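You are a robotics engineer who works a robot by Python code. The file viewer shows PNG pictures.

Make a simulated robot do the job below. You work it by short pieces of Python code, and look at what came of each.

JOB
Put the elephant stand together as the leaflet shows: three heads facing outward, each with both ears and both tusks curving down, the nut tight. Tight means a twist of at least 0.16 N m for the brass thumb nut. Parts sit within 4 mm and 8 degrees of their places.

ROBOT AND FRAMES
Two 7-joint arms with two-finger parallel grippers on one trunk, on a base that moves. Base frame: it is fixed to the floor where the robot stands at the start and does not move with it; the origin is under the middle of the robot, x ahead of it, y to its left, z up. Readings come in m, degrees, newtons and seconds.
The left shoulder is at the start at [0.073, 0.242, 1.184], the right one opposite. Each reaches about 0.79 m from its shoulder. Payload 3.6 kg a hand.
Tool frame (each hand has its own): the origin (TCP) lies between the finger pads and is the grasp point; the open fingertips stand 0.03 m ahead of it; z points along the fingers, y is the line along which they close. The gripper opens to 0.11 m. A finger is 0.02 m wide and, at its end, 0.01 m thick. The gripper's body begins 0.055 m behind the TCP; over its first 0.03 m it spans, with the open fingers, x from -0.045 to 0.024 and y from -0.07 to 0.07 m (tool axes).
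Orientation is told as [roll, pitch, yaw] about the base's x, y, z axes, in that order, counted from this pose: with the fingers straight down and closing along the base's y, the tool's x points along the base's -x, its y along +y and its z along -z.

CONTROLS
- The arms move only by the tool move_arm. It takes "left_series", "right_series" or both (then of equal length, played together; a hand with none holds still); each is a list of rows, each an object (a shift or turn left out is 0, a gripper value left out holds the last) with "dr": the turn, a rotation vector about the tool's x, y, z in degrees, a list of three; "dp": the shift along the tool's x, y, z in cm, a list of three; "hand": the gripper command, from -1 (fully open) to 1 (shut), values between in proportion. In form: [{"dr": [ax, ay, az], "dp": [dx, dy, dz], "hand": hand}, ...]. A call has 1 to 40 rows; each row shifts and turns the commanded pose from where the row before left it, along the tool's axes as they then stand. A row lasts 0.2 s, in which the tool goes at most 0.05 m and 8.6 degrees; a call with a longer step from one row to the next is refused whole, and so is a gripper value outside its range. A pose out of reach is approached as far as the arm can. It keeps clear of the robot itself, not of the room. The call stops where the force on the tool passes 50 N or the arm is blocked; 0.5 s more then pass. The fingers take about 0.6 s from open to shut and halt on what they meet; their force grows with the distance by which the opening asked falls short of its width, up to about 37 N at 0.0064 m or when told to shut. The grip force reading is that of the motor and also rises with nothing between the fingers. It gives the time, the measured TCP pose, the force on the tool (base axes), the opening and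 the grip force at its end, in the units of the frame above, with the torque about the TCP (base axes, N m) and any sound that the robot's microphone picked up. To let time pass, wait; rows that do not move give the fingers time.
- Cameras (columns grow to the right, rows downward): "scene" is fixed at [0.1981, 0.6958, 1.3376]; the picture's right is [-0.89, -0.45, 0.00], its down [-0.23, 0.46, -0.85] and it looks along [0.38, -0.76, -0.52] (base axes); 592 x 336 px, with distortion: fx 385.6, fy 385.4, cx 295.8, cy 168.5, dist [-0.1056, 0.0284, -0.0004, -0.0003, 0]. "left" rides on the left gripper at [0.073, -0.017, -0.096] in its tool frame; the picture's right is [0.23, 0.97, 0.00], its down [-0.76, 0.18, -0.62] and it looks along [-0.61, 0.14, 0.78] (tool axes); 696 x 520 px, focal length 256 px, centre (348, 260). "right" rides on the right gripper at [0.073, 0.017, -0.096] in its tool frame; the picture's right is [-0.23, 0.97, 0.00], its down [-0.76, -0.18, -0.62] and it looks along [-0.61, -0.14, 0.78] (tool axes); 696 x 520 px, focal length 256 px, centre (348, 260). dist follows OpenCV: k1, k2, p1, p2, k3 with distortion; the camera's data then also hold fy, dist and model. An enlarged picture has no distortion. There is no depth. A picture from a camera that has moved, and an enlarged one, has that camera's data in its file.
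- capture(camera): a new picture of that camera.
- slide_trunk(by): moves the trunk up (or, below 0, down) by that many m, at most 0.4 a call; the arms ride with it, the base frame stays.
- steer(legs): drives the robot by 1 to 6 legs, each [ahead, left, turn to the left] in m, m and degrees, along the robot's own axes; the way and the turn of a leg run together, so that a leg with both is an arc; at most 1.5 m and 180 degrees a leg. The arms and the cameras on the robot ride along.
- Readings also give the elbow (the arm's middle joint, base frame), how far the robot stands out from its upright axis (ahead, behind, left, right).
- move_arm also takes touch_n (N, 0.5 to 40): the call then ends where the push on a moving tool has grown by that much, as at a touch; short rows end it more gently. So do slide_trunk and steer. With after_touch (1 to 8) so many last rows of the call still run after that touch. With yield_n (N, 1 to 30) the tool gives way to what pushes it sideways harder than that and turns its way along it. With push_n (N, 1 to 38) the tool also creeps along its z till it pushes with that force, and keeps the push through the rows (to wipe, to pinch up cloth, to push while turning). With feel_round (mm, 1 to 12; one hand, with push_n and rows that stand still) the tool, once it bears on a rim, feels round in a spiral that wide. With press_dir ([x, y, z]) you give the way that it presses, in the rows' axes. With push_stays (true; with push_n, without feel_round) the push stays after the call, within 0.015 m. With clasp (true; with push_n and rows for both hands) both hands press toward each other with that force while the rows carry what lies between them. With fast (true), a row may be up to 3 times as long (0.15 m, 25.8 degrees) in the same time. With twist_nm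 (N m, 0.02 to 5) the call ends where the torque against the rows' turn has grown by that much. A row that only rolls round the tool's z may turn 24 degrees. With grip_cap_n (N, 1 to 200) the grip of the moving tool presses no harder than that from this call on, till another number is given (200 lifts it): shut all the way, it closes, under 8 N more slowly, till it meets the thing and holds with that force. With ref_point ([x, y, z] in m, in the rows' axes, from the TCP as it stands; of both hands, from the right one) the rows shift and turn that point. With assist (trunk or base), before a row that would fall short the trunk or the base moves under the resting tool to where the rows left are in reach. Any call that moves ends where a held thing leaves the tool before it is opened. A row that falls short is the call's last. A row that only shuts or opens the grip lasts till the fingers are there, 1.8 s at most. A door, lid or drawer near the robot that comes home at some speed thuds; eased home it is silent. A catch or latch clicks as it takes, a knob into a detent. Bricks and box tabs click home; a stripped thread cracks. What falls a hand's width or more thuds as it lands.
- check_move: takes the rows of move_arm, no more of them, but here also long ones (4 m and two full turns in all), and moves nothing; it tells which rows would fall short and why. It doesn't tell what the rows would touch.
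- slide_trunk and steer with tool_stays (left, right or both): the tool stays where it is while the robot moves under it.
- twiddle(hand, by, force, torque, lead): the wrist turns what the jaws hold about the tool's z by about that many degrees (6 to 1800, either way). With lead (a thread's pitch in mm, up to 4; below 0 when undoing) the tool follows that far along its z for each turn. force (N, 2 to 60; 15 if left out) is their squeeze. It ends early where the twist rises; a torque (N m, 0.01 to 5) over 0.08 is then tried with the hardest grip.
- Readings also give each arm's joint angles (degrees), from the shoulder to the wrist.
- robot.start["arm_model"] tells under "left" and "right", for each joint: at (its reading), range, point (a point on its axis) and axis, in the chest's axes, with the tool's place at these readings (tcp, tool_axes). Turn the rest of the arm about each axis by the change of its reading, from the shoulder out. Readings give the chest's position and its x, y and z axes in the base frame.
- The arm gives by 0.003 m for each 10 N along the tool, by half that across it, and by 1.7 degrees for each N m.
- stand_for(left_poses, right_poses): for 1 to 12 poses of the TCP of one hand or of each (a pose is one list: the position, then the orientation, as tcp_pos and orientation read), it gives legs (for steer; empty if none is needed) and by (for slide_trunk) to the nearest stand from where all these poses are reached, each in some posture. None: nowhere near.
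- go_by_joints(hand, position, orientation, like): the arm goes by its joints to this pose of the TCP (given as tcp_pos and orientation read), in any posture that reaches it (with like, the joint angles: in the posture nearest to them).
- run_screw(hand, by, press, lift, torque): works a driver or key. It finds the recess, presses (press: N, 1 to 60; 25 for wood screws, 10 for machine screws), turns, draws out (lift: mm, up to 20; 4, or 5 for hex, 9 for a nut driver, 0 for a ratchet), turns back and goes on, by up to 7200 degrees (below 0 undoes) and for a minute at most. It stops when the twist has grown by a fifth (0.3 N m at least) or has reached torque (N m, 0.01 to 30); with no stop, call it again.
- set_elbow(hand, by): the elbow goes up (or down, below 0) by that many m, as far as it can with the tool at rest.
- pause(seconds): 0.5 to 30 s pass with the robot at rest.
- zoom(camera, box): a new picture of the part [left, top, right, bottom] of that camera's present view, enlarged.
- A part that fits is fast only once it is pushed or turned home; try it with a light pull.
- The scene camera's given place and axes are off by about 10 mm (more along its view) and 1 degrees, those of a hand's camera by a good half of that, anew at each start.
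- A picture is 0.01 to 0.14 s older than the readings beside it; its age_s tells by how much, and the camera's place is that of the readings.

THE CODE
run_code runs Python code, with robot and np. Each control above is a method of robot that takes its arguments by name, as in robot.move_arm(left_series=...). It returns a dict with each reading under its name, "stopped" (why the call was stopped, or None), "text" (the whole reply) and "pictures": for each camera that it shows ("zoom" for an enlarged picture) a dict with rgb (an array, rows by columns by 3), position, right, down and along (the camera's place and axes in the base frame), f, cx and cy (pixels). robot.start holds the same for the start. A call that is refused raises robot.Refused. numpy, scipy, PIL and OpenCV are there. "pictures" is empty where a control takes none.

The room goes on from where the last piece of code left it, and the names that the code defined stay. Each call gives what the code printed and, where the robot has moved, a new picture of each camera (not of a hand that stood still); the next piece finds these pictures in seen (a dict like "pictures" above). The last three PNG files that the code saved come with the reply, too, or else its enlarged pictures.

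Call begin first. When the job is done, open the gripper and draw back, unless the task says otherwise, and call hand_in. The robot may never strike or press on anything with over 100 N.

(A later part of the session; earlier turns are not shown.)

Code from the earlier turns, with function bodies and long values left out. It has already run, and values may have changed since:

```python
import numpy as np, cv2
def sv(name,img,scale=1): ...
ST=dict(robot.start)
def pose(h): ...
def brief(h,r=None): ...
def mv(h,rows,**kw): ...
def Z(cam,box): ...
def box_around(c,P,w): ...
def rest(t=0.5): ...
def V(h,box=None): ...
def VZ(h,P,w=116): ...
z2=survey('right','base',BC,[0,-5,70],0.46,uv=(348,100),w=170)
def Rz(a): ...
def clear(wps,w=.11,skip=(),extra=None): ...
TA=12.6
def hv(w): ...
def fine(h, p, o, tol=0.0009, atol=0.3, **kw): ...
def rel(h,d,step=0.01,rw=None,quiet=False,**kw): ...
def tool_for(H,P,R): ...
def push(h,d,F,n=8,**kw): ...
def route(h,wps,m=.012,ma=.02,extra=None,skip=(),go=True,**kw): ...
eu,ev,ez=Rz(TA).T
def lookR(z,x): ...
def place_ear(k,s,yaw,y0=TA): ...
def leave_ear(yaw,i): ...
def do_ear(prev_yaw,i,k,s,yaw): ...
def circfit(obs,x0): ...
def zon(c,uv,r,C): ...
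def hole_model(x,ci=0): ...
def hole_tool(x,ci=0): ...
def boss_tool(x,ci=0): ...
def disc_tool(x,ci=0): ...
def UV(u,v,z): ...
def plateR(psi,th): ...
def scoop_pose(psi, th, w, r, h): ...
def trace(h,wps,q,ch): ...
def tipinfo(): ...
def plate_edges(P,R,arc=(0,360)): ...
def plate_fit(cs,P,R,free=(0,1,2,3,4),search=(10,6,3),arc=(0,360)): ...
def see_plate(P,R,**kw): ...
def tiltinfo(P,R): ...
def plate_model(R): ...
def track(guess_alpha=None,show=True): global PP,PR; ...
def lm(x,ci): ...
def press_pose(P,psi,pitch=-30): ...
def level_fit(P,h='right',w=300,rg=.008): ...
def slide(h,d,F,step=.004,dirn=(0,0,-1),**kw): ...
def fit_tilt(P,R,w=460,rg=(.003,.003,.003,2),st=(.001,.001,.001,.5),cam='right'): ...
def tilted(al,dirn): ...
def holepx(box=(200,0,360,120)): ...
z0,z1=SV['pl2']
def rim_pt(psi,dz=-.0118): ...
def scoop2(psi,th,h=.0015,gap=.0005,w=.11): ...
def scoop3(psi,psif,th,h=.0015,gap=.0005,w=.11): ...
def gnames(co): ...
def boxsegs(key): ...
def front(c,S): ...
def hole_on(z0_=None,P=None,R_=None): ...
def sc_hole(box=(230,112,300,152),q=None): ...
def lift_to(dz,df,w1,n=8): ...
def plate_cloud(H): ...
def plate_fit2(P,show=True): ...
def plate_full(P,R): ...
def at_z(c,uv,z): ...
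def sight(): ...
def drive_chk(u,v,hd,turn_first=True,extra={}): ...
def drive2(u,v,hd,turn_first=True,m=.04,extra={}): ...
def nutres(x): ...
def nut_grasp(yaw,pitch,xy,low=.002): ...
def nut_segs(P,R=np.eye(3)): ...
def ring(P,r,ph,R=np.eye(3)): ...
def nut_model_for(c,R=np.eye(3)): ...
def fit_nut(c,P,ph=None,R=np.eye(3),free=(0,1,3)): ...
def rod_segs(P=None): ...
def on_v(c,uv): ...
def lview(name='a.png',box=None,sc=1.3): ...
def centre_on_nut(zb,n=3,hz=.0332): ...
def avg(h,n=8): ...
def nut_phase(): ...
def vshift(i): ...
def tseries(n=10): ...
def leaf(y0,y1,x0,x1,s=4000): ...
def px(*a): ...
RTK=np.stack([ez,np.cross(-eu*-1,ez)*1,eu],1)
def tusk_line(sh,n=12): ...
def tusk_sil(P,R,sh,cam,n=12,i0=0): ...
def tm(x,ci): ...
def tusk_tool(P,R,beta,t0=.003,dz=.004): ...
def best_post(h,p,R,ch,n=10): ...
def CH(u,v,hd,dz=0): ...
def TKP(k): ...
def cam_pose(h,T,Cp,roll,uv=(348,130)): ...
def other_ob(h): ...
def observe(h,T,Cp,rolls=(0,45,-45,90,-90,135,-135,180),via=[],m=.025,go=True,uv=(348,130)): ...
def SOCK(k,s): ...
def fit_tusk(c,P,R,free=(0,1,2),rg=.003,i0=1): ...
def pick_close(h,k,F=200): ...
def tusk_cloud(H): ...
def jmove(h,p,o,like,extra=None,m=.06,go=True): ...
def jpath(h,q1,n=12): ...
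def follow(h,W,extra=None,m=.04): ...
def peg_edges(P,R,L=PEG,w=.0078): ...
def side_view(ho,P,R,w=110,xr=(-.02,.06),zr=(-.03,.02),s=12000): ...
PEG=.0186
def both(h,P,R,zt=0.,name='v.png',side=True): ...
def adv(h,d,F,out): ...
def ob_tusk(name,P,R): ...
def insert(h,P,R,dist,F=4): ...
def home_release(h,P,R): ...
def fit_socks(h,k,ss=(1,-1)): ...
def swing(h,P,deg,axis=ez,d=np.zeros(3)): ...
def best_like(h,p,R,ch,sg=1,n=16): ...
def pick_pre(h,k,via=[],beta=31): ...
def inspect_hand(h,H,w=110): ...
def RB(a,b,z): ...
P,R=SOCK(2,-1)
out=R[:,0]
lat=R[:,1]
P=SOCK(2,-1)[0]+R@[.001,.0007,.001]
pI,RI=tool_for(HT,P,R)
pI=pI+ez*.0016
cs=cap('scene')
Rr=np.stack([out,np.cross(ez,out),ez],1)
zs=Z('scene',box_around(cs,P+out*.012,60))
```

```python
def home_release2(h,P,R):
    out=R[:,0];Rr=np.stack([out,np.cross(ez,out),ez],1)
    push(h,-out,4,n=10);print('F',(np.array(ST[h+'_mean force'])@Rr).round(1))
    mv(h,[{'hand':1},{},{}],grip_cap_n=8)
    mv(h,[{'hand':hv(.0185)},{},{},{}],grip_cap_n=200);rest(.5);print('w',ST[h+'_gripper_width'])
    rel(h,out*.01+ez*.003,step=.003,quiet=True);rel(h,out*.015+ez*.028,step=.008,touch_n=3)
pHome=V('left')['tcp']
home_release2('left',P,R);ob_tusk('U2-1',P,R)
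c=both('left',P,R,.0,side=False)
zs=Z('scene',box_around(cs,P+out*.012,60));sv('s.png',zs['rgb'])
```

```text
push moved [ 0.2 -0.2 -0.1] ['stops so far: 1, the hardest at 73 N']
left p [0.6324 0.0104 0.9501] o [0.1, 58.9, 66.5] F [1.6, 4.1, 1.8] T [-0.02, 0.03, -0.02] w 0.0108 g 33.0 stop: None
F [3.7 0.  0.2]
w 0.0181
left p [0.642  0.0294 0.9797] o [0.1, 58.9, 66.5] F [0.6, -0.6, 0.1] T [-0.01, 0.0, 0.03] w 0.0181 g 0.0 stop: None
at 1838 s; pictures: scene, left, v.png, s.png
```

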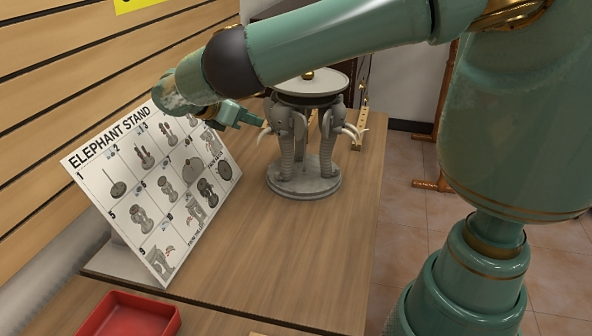

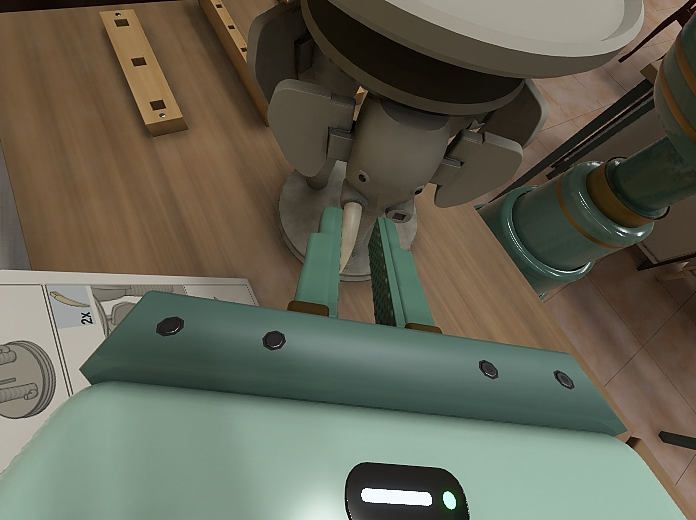

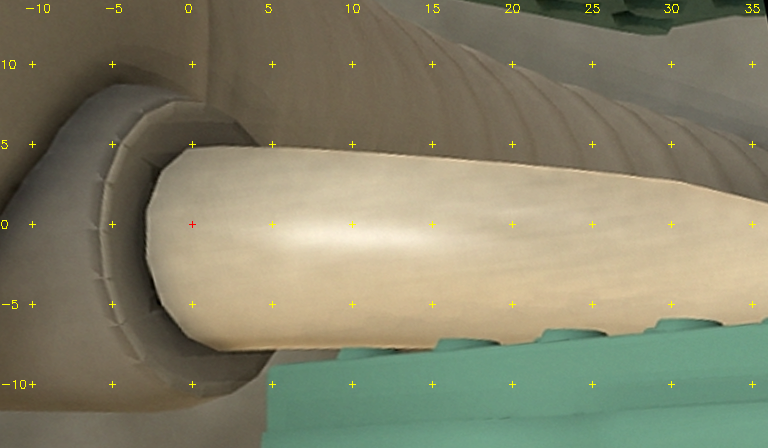

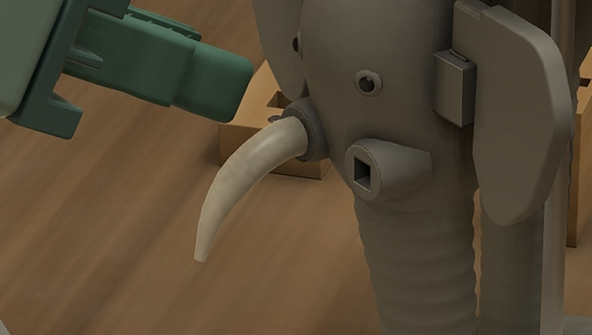

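```python
p,Rp=pose('left')
route('left',[(p+out*.015+lat*.01+ez*.03,Rp),(pI+out*.065+lat*.035+ez*.11,RI),(np.array([.57,.09,1.15]),[0,25,105]),(np.array([.53,.04,1.19]),[0,0,146.7])],m=.01)
for tf in (True,False): print(drive_chk(.04,-.77,TA,tf),drive_chk(-.096,-.503,TA,tf))
```

```text
left at [0.5312 0.0395 1.1896] [0.1, -0.1, 146.9] q [100.1, 56.2, -85.3, 119.0, -122.5, 120.3, 11.9] arm wall 0.278 hand {'U2-1': 0.013, 'H2': 0.022, 'S2': 0.047, 'plate': 0.047}
{'lhand nut': 0.108, 'lhand plate': 0.113, 'lhand rod': 0.121, 'rhand cab': 0.128} {'lhand plate': 0.117, 'lhand nut': 0.145, 'lhand disc': 0.158, 'lhand rod': 0.159}
{'lhand nut': 0.093, 'lhand rod': 0.102, 'lhand plate': 0.113, 'lhand cab': 0.123} {'lhand nut': 0.094, 'lhand rod': 0.104, 'lhand plate': 0.113, 'lhand boss': 0.135}
at 1844 s; pictures: scene, left
```

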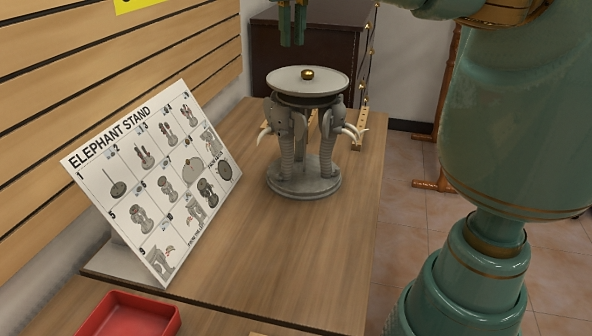

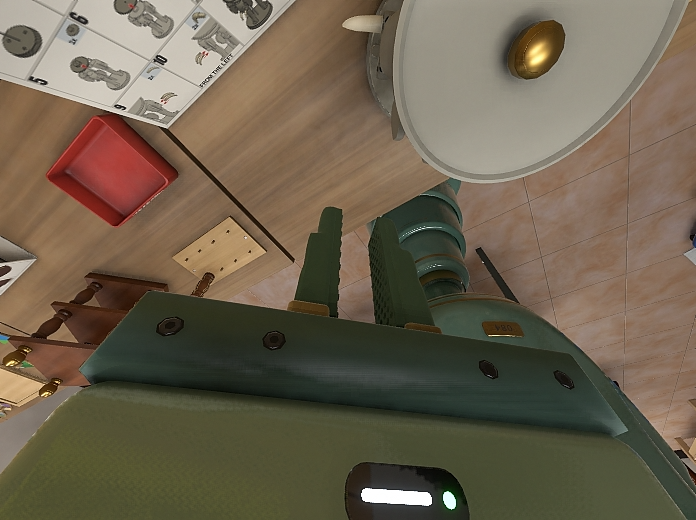

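```python
r=drive2(.04,-.77,TA,turn_first=True)
brief('left');print(ST['left_joint angles'],Rz(-TA)@pose('left')[0])
Pk=TKP(0);p,Rk=tusk_tool(Pk,RTK,31,t0=.0035,dz=.003)
via=[(UV(.41,-.54,1.02),[0,-10,TA+170]),(p+ez*.065-ev*.03,Rk)]
route('left',via+[(p+ez*.065,Rk)],go=False)
```

```text
{'lhand nut': 0.108, 'lhand plate': 0.113, 'lhand rod': 0.121, 'rhand cab': 0.128}
robot 0.2098 -0.7429 11.9 uv [ 0.0427 -0.7708] None [0.491, 0.296, 0.549, 0.613]
left p [ 0.5397 -0.4283  1.1906] o [0.0, -0.1, -178.4] F [-0.3, -1.2, -1.0] T [0.02, 0.02, -0.02] w 0.0181 g 0.2 stop: None
[100.1, 56.2, -85.3, 119.0, -122.5, 120.3, 11.9] [ 0.4333 -0.5357  1.1906]
{'K0': 0.025, 'U1-1': 0.041, 'E1-1': 0.053, 'U11': 0.059} ({'plate': 0.064, 'E1-1': 0.084, 'H1': 0.085}, array([  67.,   45.,  -99.,   75., -117.,  103.,   -2.]), np.float64(0.0)) every row is in reach
at 1851 s; pictures: scene, right, left
```

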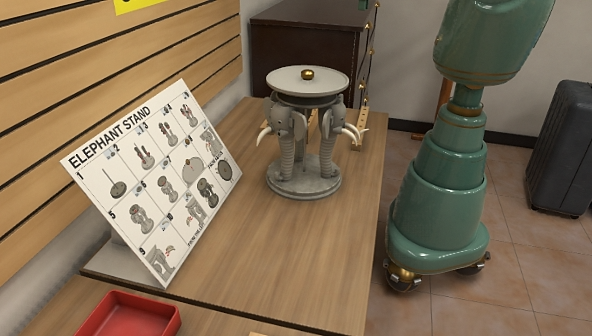

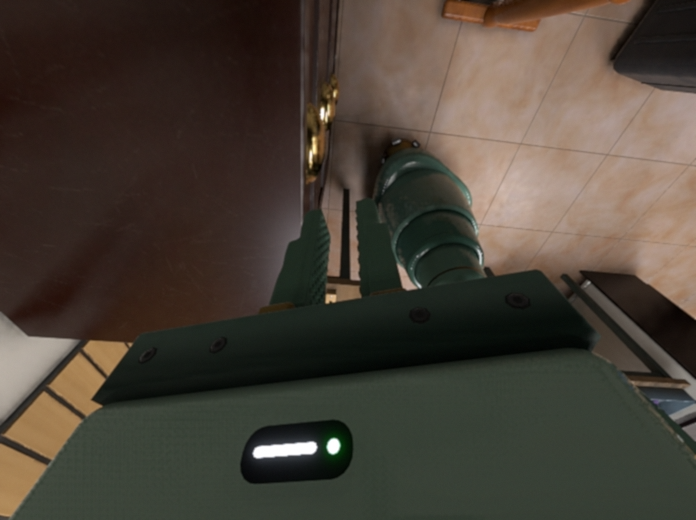

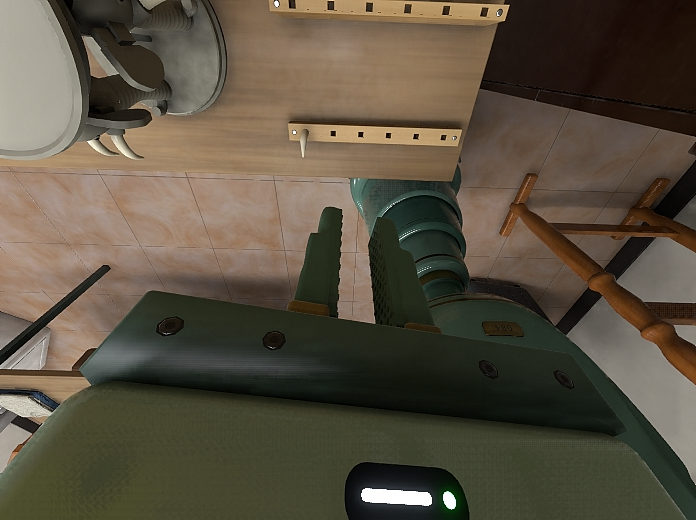

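```python
print(clear([(p+ez*.065,Rk),(p,Rk)],.03,skip=('K0','tusks')))
HT,im=pick_pre('left',0,via=via);sv('v.png',im)
```

```text
{'ears': 0.016, 'table': 0.029, 'U1-1': 0.041, 'E1-1': 0.053}
left p [ 0.5389 -0.4274  1.1906] o [0.1, -0.1, -178.4] F [0.1, 0.0, 0.7] T [0.02, -0.03, -0.01] w 0.0302 g 0.1 stop: None
left at [ 0.5045 -0.3492  0.8878] [0.0, -30.6, -167.4] q [66.6, 45.8, -98.3, 76.1, -117.9, 102.8, -1.8] arm plate 0.065 hand {'K0': 0.025, 'U1-1': 0.041, 'E1-1': 0.053, 'U11': 0.059}
left at [ 0.505  -0.3474  0.8419] [-0.1, -30.7, -167.4] q [61.6, 40.6, -98.0, 66.0, -116.9, 98.1, -4.3] arm plate 0.06 hand {'tusks': 0.023, 'ears': 0.036, 'U1-1': 0.041, 'table': 0.049}
fine err mm [-0.2372  0.4584  0.0239] deg [ 0.12  0.22 -0.07]
tusk offset [0.  0.9 0.5]
d [ 0.2 -0.4 -7.9]
tusk in tool [ 9.5 -1.  33.5] nominal [ 7.   0.  35.9] [0.7, 0.2, -0.4]
tusk in tool [ 8.6  0.  33.9] nominal [ 7.   0.  35.9] [0.4, -0.4, 0.3]
at 1864 s; pictures: scene, left, v.png
```

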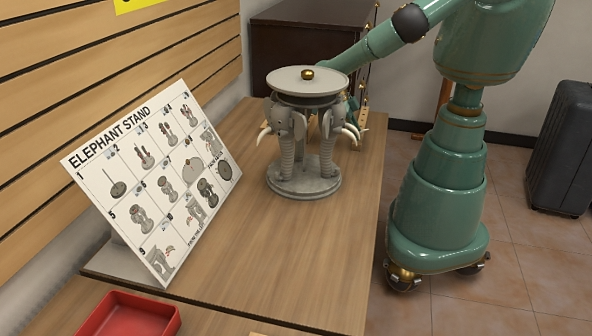

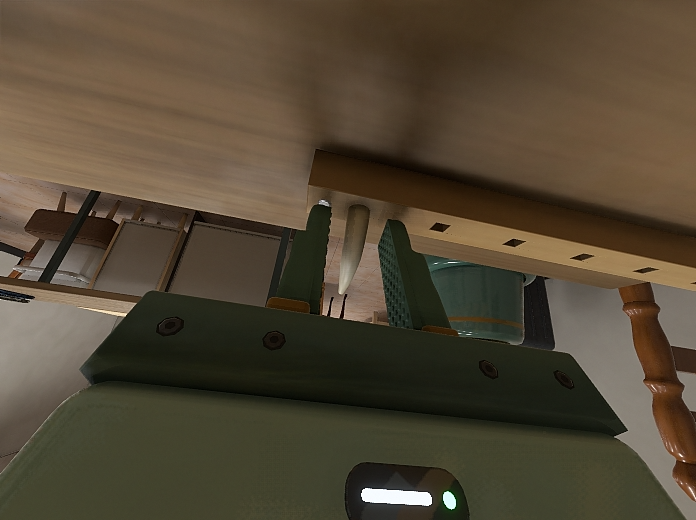

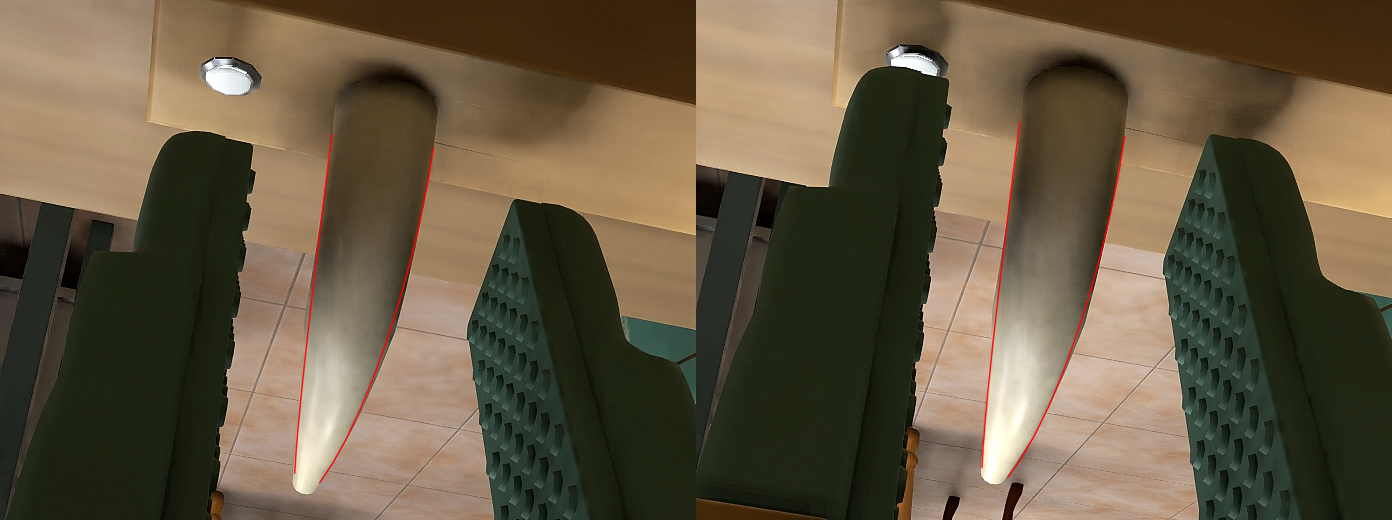

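```python
a,b=pick_close('left',0)
brief('left')
sv('v.png',np.hstack([a['rgb'],b['rgb']]));tc=tusk_cloud(HT)
```

```text
left p [ 0.5043 -0.3484  0.821 ] o [0.1, -31.0, -167.4] F [-0.7, -0.5, -0.3] T [-0.02, 0.06, -0.02] w 0.0116 g 37.0 stop: None
left p [ 0.5038 -0.348   0.8251] o [0.0, -30.9, -167.4] F [-0.5, -0.4, 0.1] T [-0.04, 0.02, 0.01] w 0.0116 g 37.2 stop: None
left p [ 0.5063 -0.3489  0.8515] o [0.0, -30.9, -167.4] F [-0.3, 0.9, 0.0] T [0.01, -0.01, -0.01] w 0.0116 g 37.5 stop: None
left p [ 0.5032 -0.3488  0.851 ] o [0.0, -30.9, -167.3] F [-1.0, -0.1, 0.7] T [0.04, -0.03, 0.0] w 0.0116 g 37.1 stop: None
at 1872 s; pictures: scene, left, v.png
```

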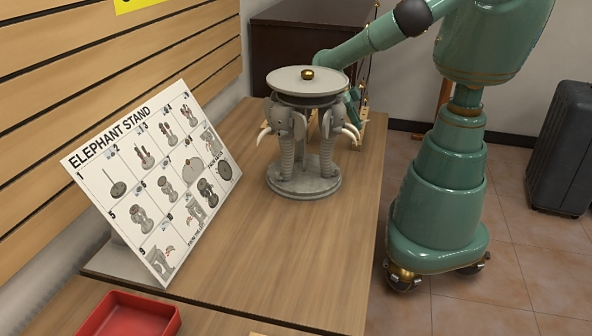

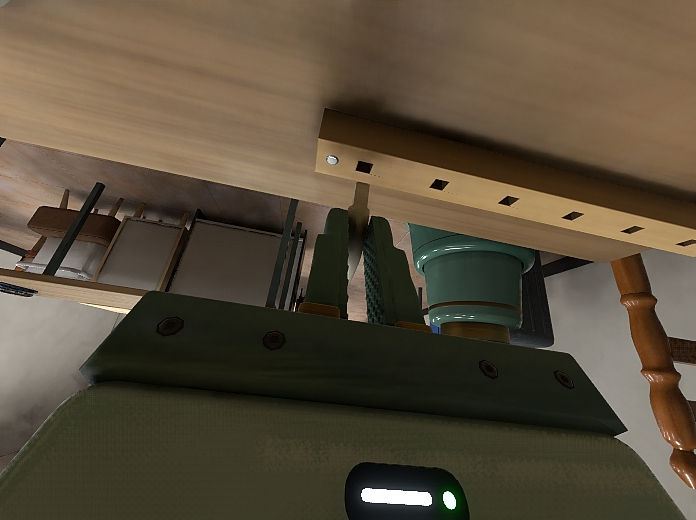

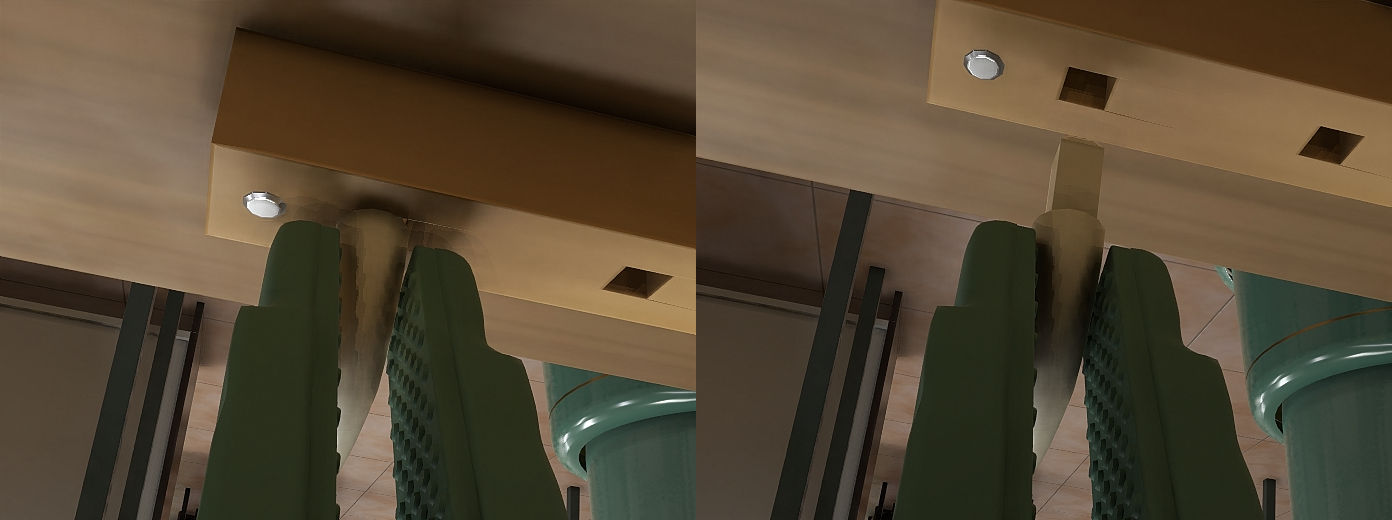

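```python
kL0=b
route('left',[(p+ez*.07-ev*.03,Rk),(UV(.41,-.54,1.02),[0,-10,TA+170]),(UV(.42,-.53,1.19),[0,0,TA+170])],extra=tc)
for tf in (True,False): print(drive_chk(.07,-.05,TA-35,tf,{'left':tc}))
```

```text
left at [ 0.5263 -0.4257  1.1897] [0.1, 0.1, -177.8] q [99.9, 58.3, -84.6, 122.1, -122.1, 120.2, 13.6] arm plate 0.268 hand {'tusks': 0.015, 'table': 0.04, 'U1-1': 0.041, 'ears': 0.047}
{'lhand nut': 0.078, 'lhand rod': 0.09, 'lhand plate': 0.093, 'lhand cab': 0.109}
{'lhand plate': 0.093, 'lhand nut': 0.094, 'lhand rod': 0.107, 'lhand boss': 0.126}
at 1876 s; pictures: scene, left
```

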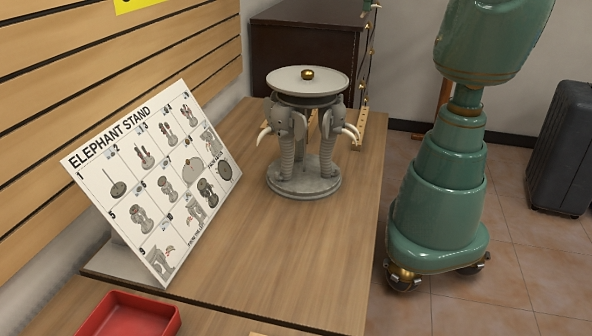

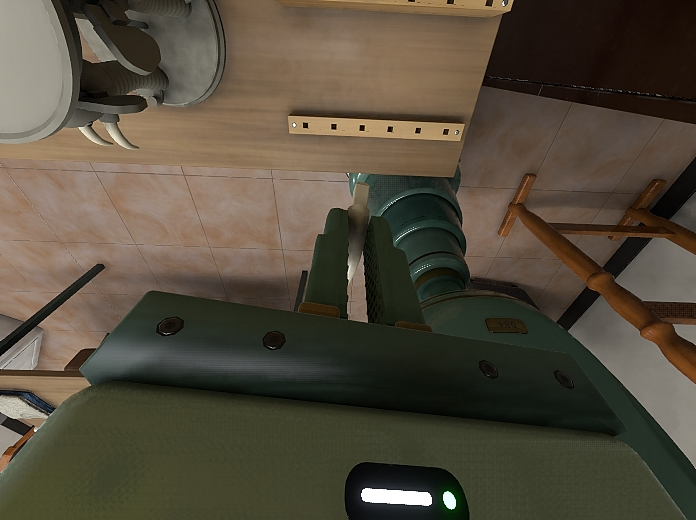

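```python
r=drive2(.07,-.05,TA-35,turn_first=False,extra={'left':tc})
P,R=SOCK(2,1);P=P+R@[.001,.0003,.001];out=R[:,0];lat=R[:,1]
pI,RI=tool_for(HT,P,R)
w=[(np.array([.57,.09,1.15]),[0,25,105]),(pI+out*.06+lat*.005+ez*.11,RI),(pI+out*.04+lat*.003+ez*.04,RI)]
route('left',w,extra=tc)
route('left',[(pI+out*.036+lat*.002+ez*.004,RI)],extra=tc,step=.01,touch_n=3,m=.004)
rest(.7)
x,im=fit_socks('left',2,ss=(1,));sv('v.png',im)
print(clear([(pI,RI)],.0185,skip=('H2','S2')))
```

```text
{'lhand plate': 0.093, 'lhand nut': 0.094, 'lhand rod': 0.107, 'lhand boss': 0.126}
robot 0.0778 -0.033 -23.4 uv [ 0.0687 -0.0492] None [0.478, 0.309, 0.556, 0.613]
left at [0.616  0.0622 0.9852] [0.3, 59.0, 66.4] q [60.7, 58.2, -83.9, 69.7, -56.2, 79.5, -130.2] arm leaflet 0.089 hand {'H2': 0.019, 'U2-1': 0.026, 'plate': 0.037, 'S2': 0.044}
left at [0.6123 0.0568 0.9486] [-0.2, 58.5, 66.2] q [57.0, 54.5, -83.6, 64.7, -55.6, 78.2, -133.9] arm leaflet 0.077 hand {'U2-1': 0.014, 'H2': 0.015, 'T2': 0.034, 'S2': 0.042}
edgefit n 40 med 0.01 p90 0.21
socks offset [ 820.63 -120.85  898.54] yaw -0.4 w -0.05204
{'U2-1': 0.004, 'T2': 0.016, 'E21': 0.028, 'E2-1': 0.041}
at 1890 s; pictures: scene, right, left, v.png
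```

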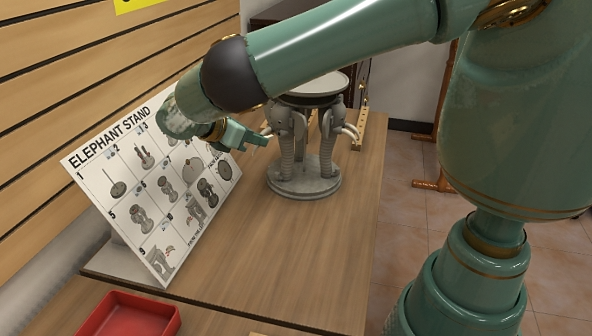

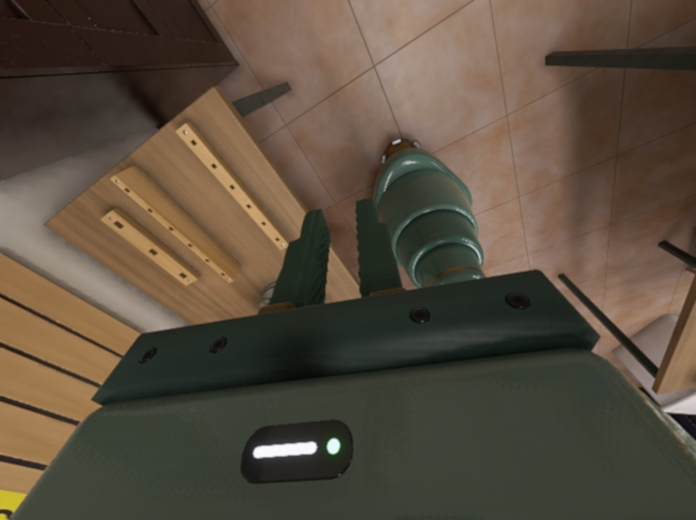

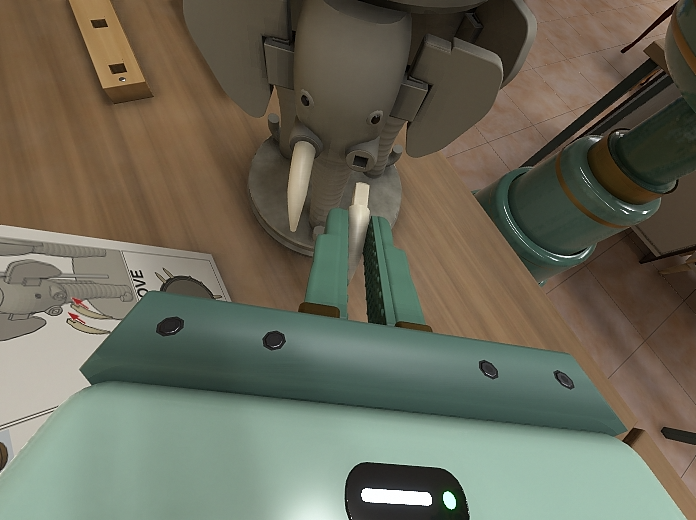

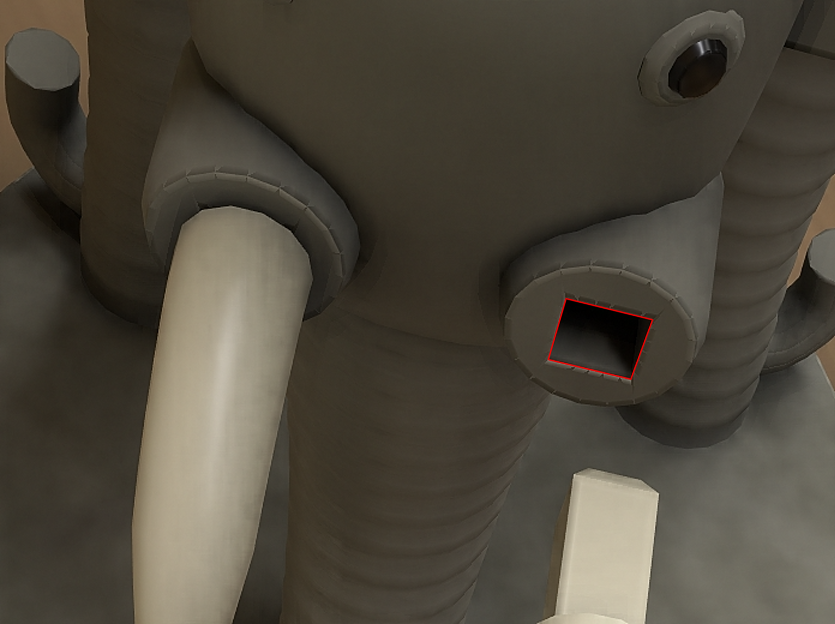

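```python
pI=pI+ez*.0026
route('left',[(pI+out*(PEG+.009),RI)],m=.003,extra=tc,step=.004,touch_n=2,skip=('H2','S2'))
fine('left',pI+out*(PEG+.0045),RI,tol=.0005,touch_n=2)
c=both('left',P,R,.0,side=False)
zs=Z('scene',box_around(cs,P+out*.012,60));sv('s.png',zs['rgb'])
```

```text
left at [0.6094 0.0504 0.9462] [-0.2, 58.5, 66.2] q [56.8, 54.0, -83.5, 65.7, -55.5, 76.7, -132.6] arm leaflet 0.08 hand {'U2-1': 0.01, 'T2': 0.025, 'E21': 0.037, 'E2-1': 0.057}
fine err mm [-0.1712  0.6585 -0.0658] deg [ 0.14 -0.18  0.32]
at 1895 s; pictures: scene, left, v.png, s.png
```

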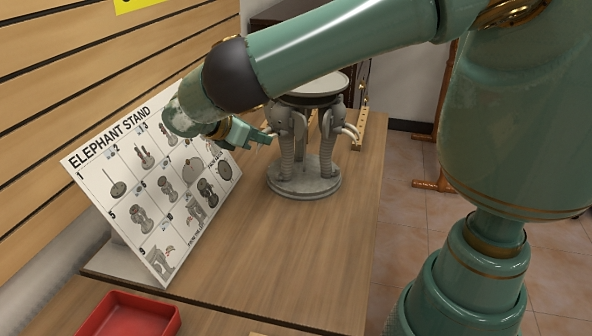

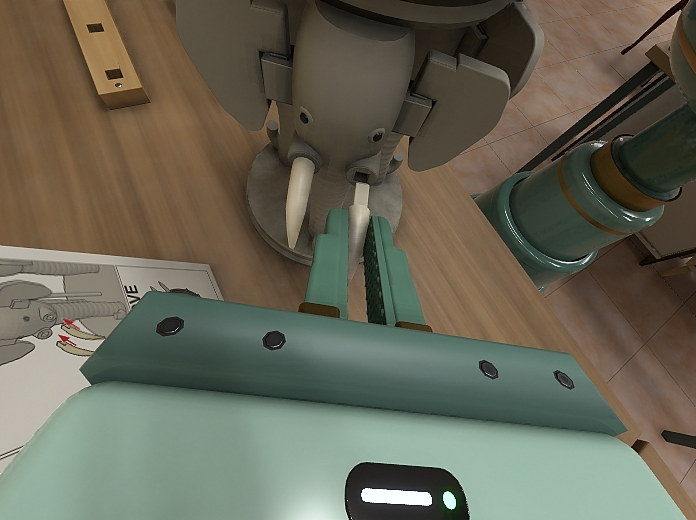

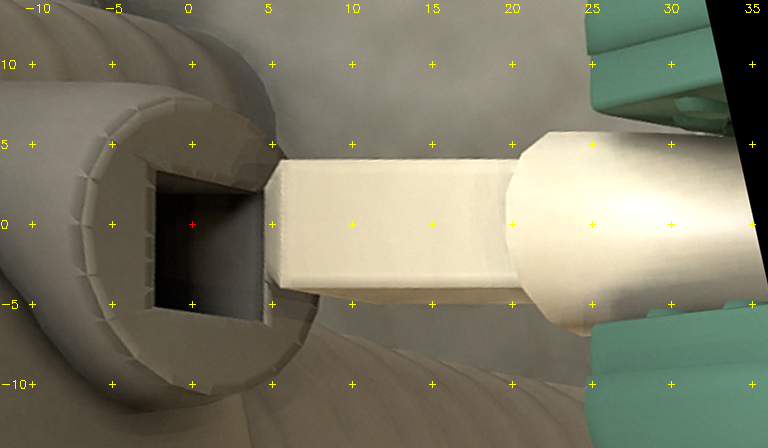

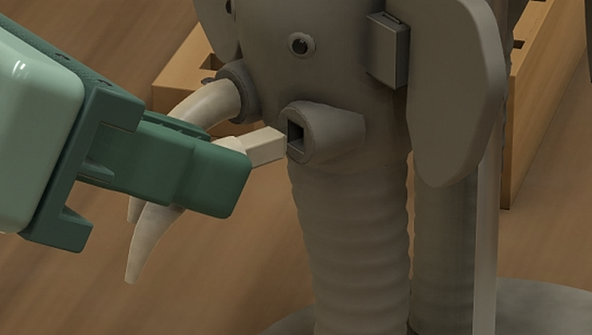

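```python
rel('left',-lat*.0009+ez*.0005,quiet=True)
r=adv('left',.008,3,out)
c=both('left',P,R,.0,side=False)
zs=Z('scene',box_around(cs,P+out*.012,60));sv('s.png',zs['rgb'])
```

```text
moved [-7.9  0.9 -0.3] F(out,lat,up) [ 0.6 -0.1 -0.6] T [-0.03 -0.07 -0.04]  []
at 1899 s; pictures: scene, left, v.png, s.png
```

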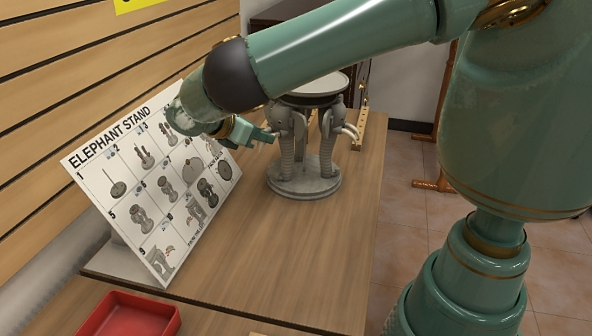

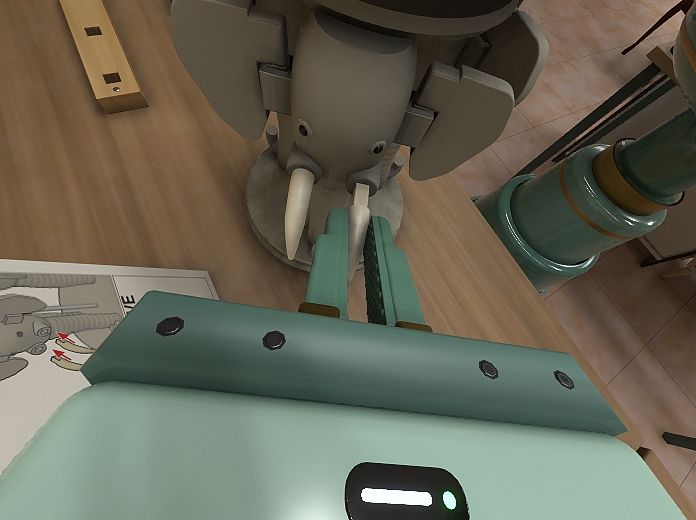

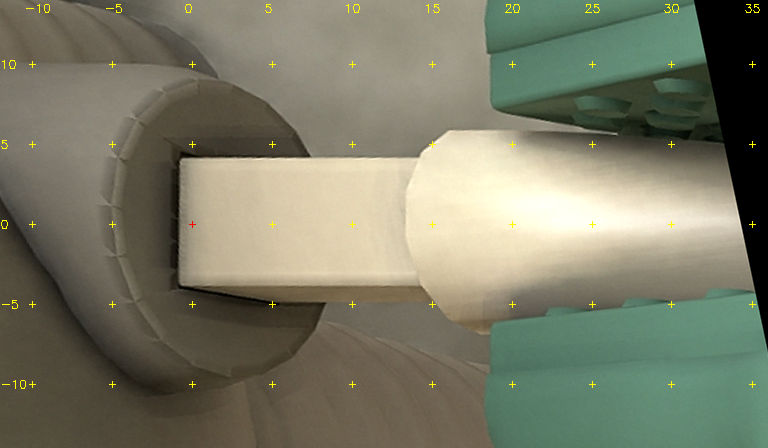

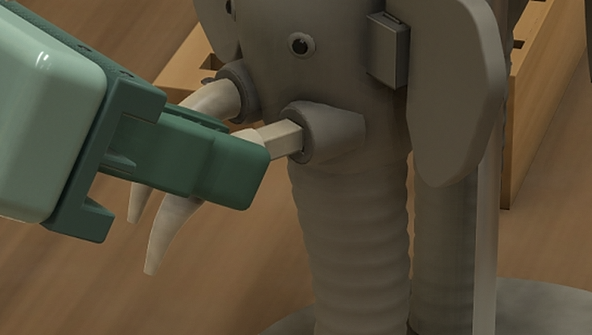

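```python
insert('left',P,R,.016)
c=both('left',P,R,.0,side=False)
zs=Z('scene',box_around(cs,P+out*.012,60));sv('s.png',zs['rgb'])
```

```text
moved [-9.7 -0.7 -0.7] F(out,lat,up) [ 0.7  1.5 -2.3] T [ 0.02 -0.1  -0.05]  []
moved [-6.4 -0.7 -0.2] F(out,lat,up) [ 2.7 -2.3  1.2] T [0.   0.   0.07]  []
left to go mm -1.2
at 1906 s; pictures: scene, left, v.png, s.png
```

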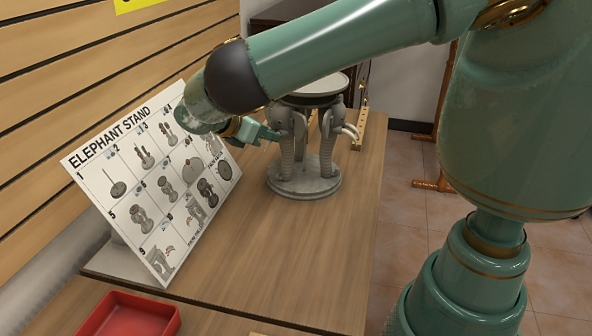

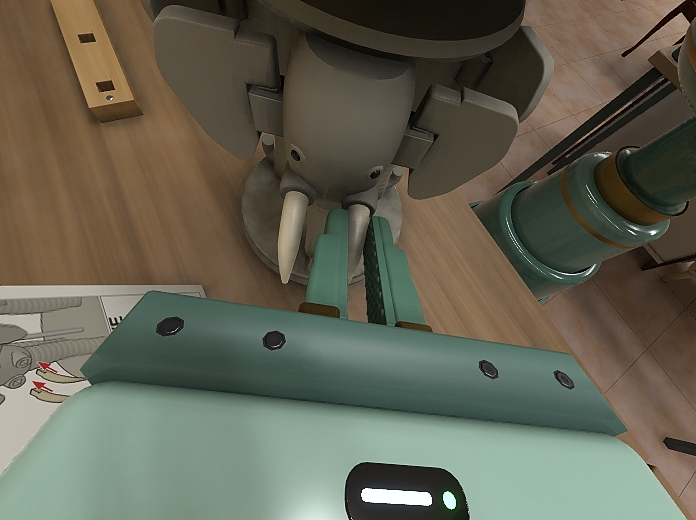

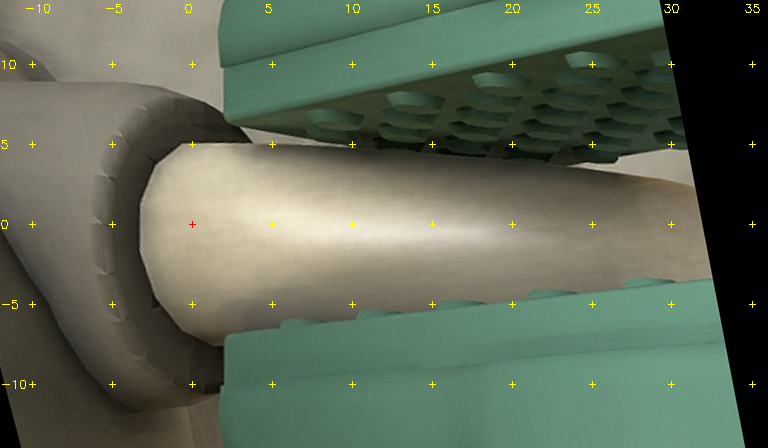

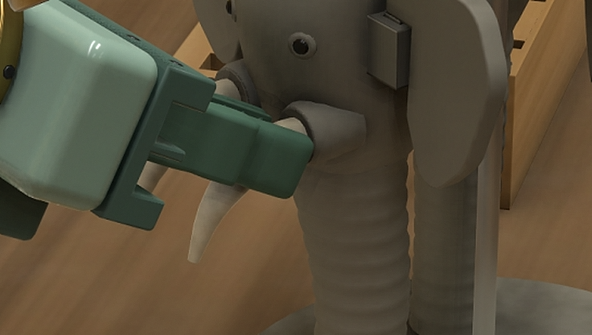

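```python
home_release2('left',P,R);ob_tusk('U21',P,R)
c=VZ('left',(SOCK(2,1)[0]+SOCK(2,-1)[0])/2+out*.01,150);sv('v.png',c['rgb'])
zs=Z('scene',box_around(cs,P+out*.012,60));sv('s.png',zs['rgb'])
```

```text
push moved [-0.2 -0.2  0.3] ['stops so far: 1, the hardest at 73 N']
left p [0.5988 0.0225 0.9467] o [0.0, 58.3, 66.3] F [2.0, 3.5, -1.1] T [0.05, -0.05, 0.01] w 0.0116 g 37.2 stop: None
F [ 4.1 -0.5  0. ]
w 0.0184
left p [0.6088 0.0445 0.9757] o [-0.6, 58.7, 65.8] F [0.2, 0.2, -0.6] T [0.01, -0.01, 0.02] w 0.0184 g 0.1 stop: None
at 1914 s; pictures: scene, left, v.png, s.png
```

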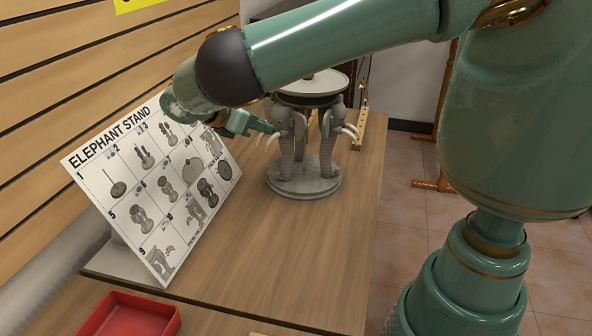

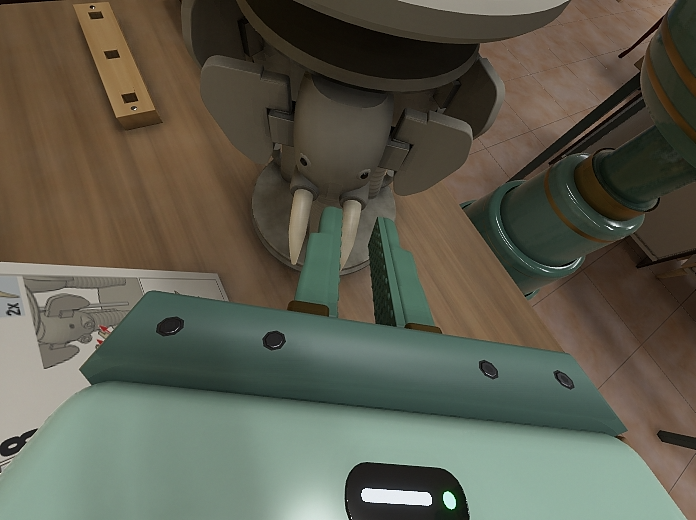

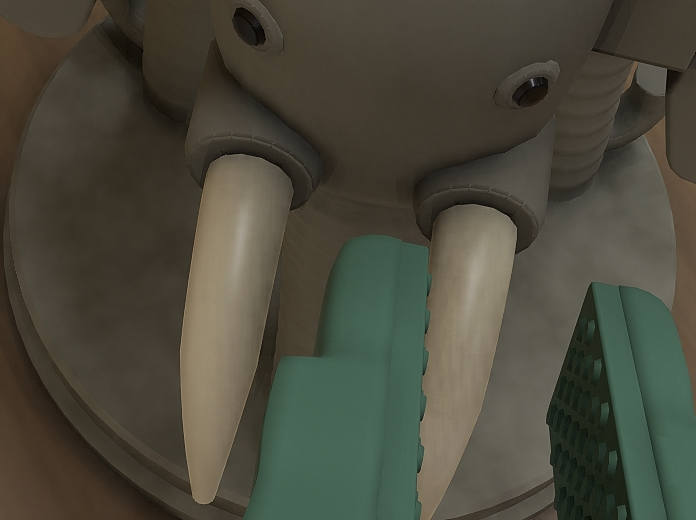

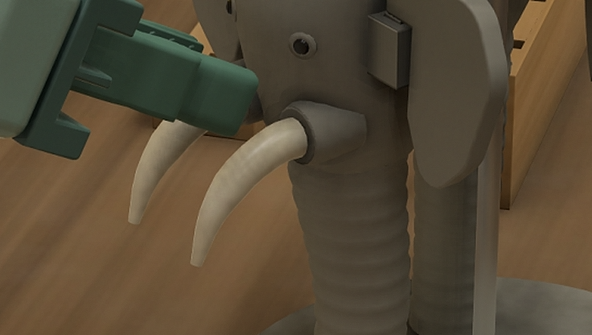

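```python
p,Rp=pose('left')
route('left',[(p+out*.018+ez*.03,Rp),(pI+out*.065+ez*.11,RI)],m=.01)
rest(.5)
a=V('left',[200,0,500,225])
route('left',[(np.array([.57,.09,1.15]),[0,25,105]),(np.array([.50,.08,1.19]),[0,0,146.7])],m=.01)
rest(.5)
z1=Z('scene',[235,55,385,205]);z2=Z('scene',[50,75,255,295])
sv('a.png',a['rgb']);sv('s.png',cv2.resize(z1['rgb'],None,fx=2,fy=2,interpolation=cv2.INTER_CUBIC));sv('l.png',cv2.resize(z2['rgb'],None,fx=2,fy=2,interpolation=cv2.INTER_CUBIC))
```

```text
{'U21': 0.009, 'U2-1': 0.013, 'H2': 0.022, 'S2': 0.047} ({'leaflet': 0.099, 'wall': 0.115, 'plate': 0.19}, array([  67.,   65.,  -81.,   76.,  -60.,   85., -124.]), np.float64(0.0)) every row is in reach
Traceback (most recent call last):
  File "code280", line 2, in <module>
    route('left',[(p+out*.018+ez*.03,Rp),(pI+out*.065+ez*.11,RI)],m=.01)
    ~~~~~^^^^^^^^^^^^^^^^^^^^^^^^^^^^^^^^^^^^^^^^^^^^^^^^^^^^^^^^^^^^^^^
  File "code40", line 31, in route
    if go: raise Exception('route refused')
           ^^^^^^^^^^^^^^^^^^^^^^^^^^^^^^^^
Exception: route refused
at 1914 s; pictures: scene
```

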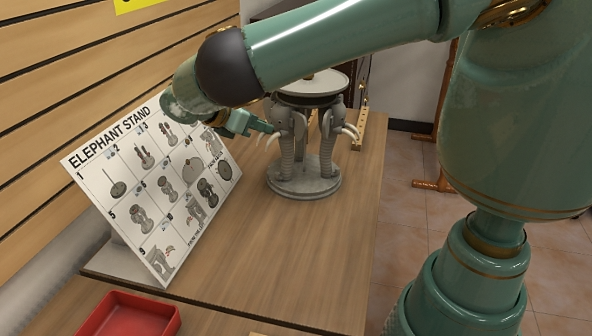

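```python
route('left',[(p+out*.018+ez*.03,Rp),(pI+out*.065+ez*.11,RI)],m=.008)
rest(.5)
a=V('left',[200,0,500,225])
route('left',[(np.array([.57,.09,1.15]),[0,25,105]),(np.array([.50,.08,1.19]),[0,0,146.7])],m=.01)
rest(.5)
z1=Z('scene',[235,55,385,205]);z2=Z('scene',[50,75,255,295])
sv('a.png',a['rgb']);sv('s.png',cv2.resize(z1['rgb'],None,fx=2,fy=2,interpolation=cv2.INTER_CUBIC));sv('l.png',cv2.resize(z2['rgb'],None,fx=2,fy=2,interpolation=cv2.INTER_CUBIC))
```

```text
left at [0.6244 0.0811 1.0569] [0.2, 58.5, 66.5] q [66.3, 64.8, -80.5, 76.4, -60.7, 85.1, -123.8] arm wall 0.115 hand {'U21': 0.009, 'U2-1': 0.013, 'H2': 0.022, 'S2': 0.047}
left at [0.5023 0.0838 1.189 ] [0.4, 0.0, 146.8] q [98.7, 66.5, -82.4, 128.9, -121.9, 121.6, 11.5] arm wall 0.294 hand {'plate': 0.067, 'H2': 0.079, 'wall': 0.094, 'U21': 0.096}
at 1920 s; pictures: scene, left, a.png, s.png, l.png
```

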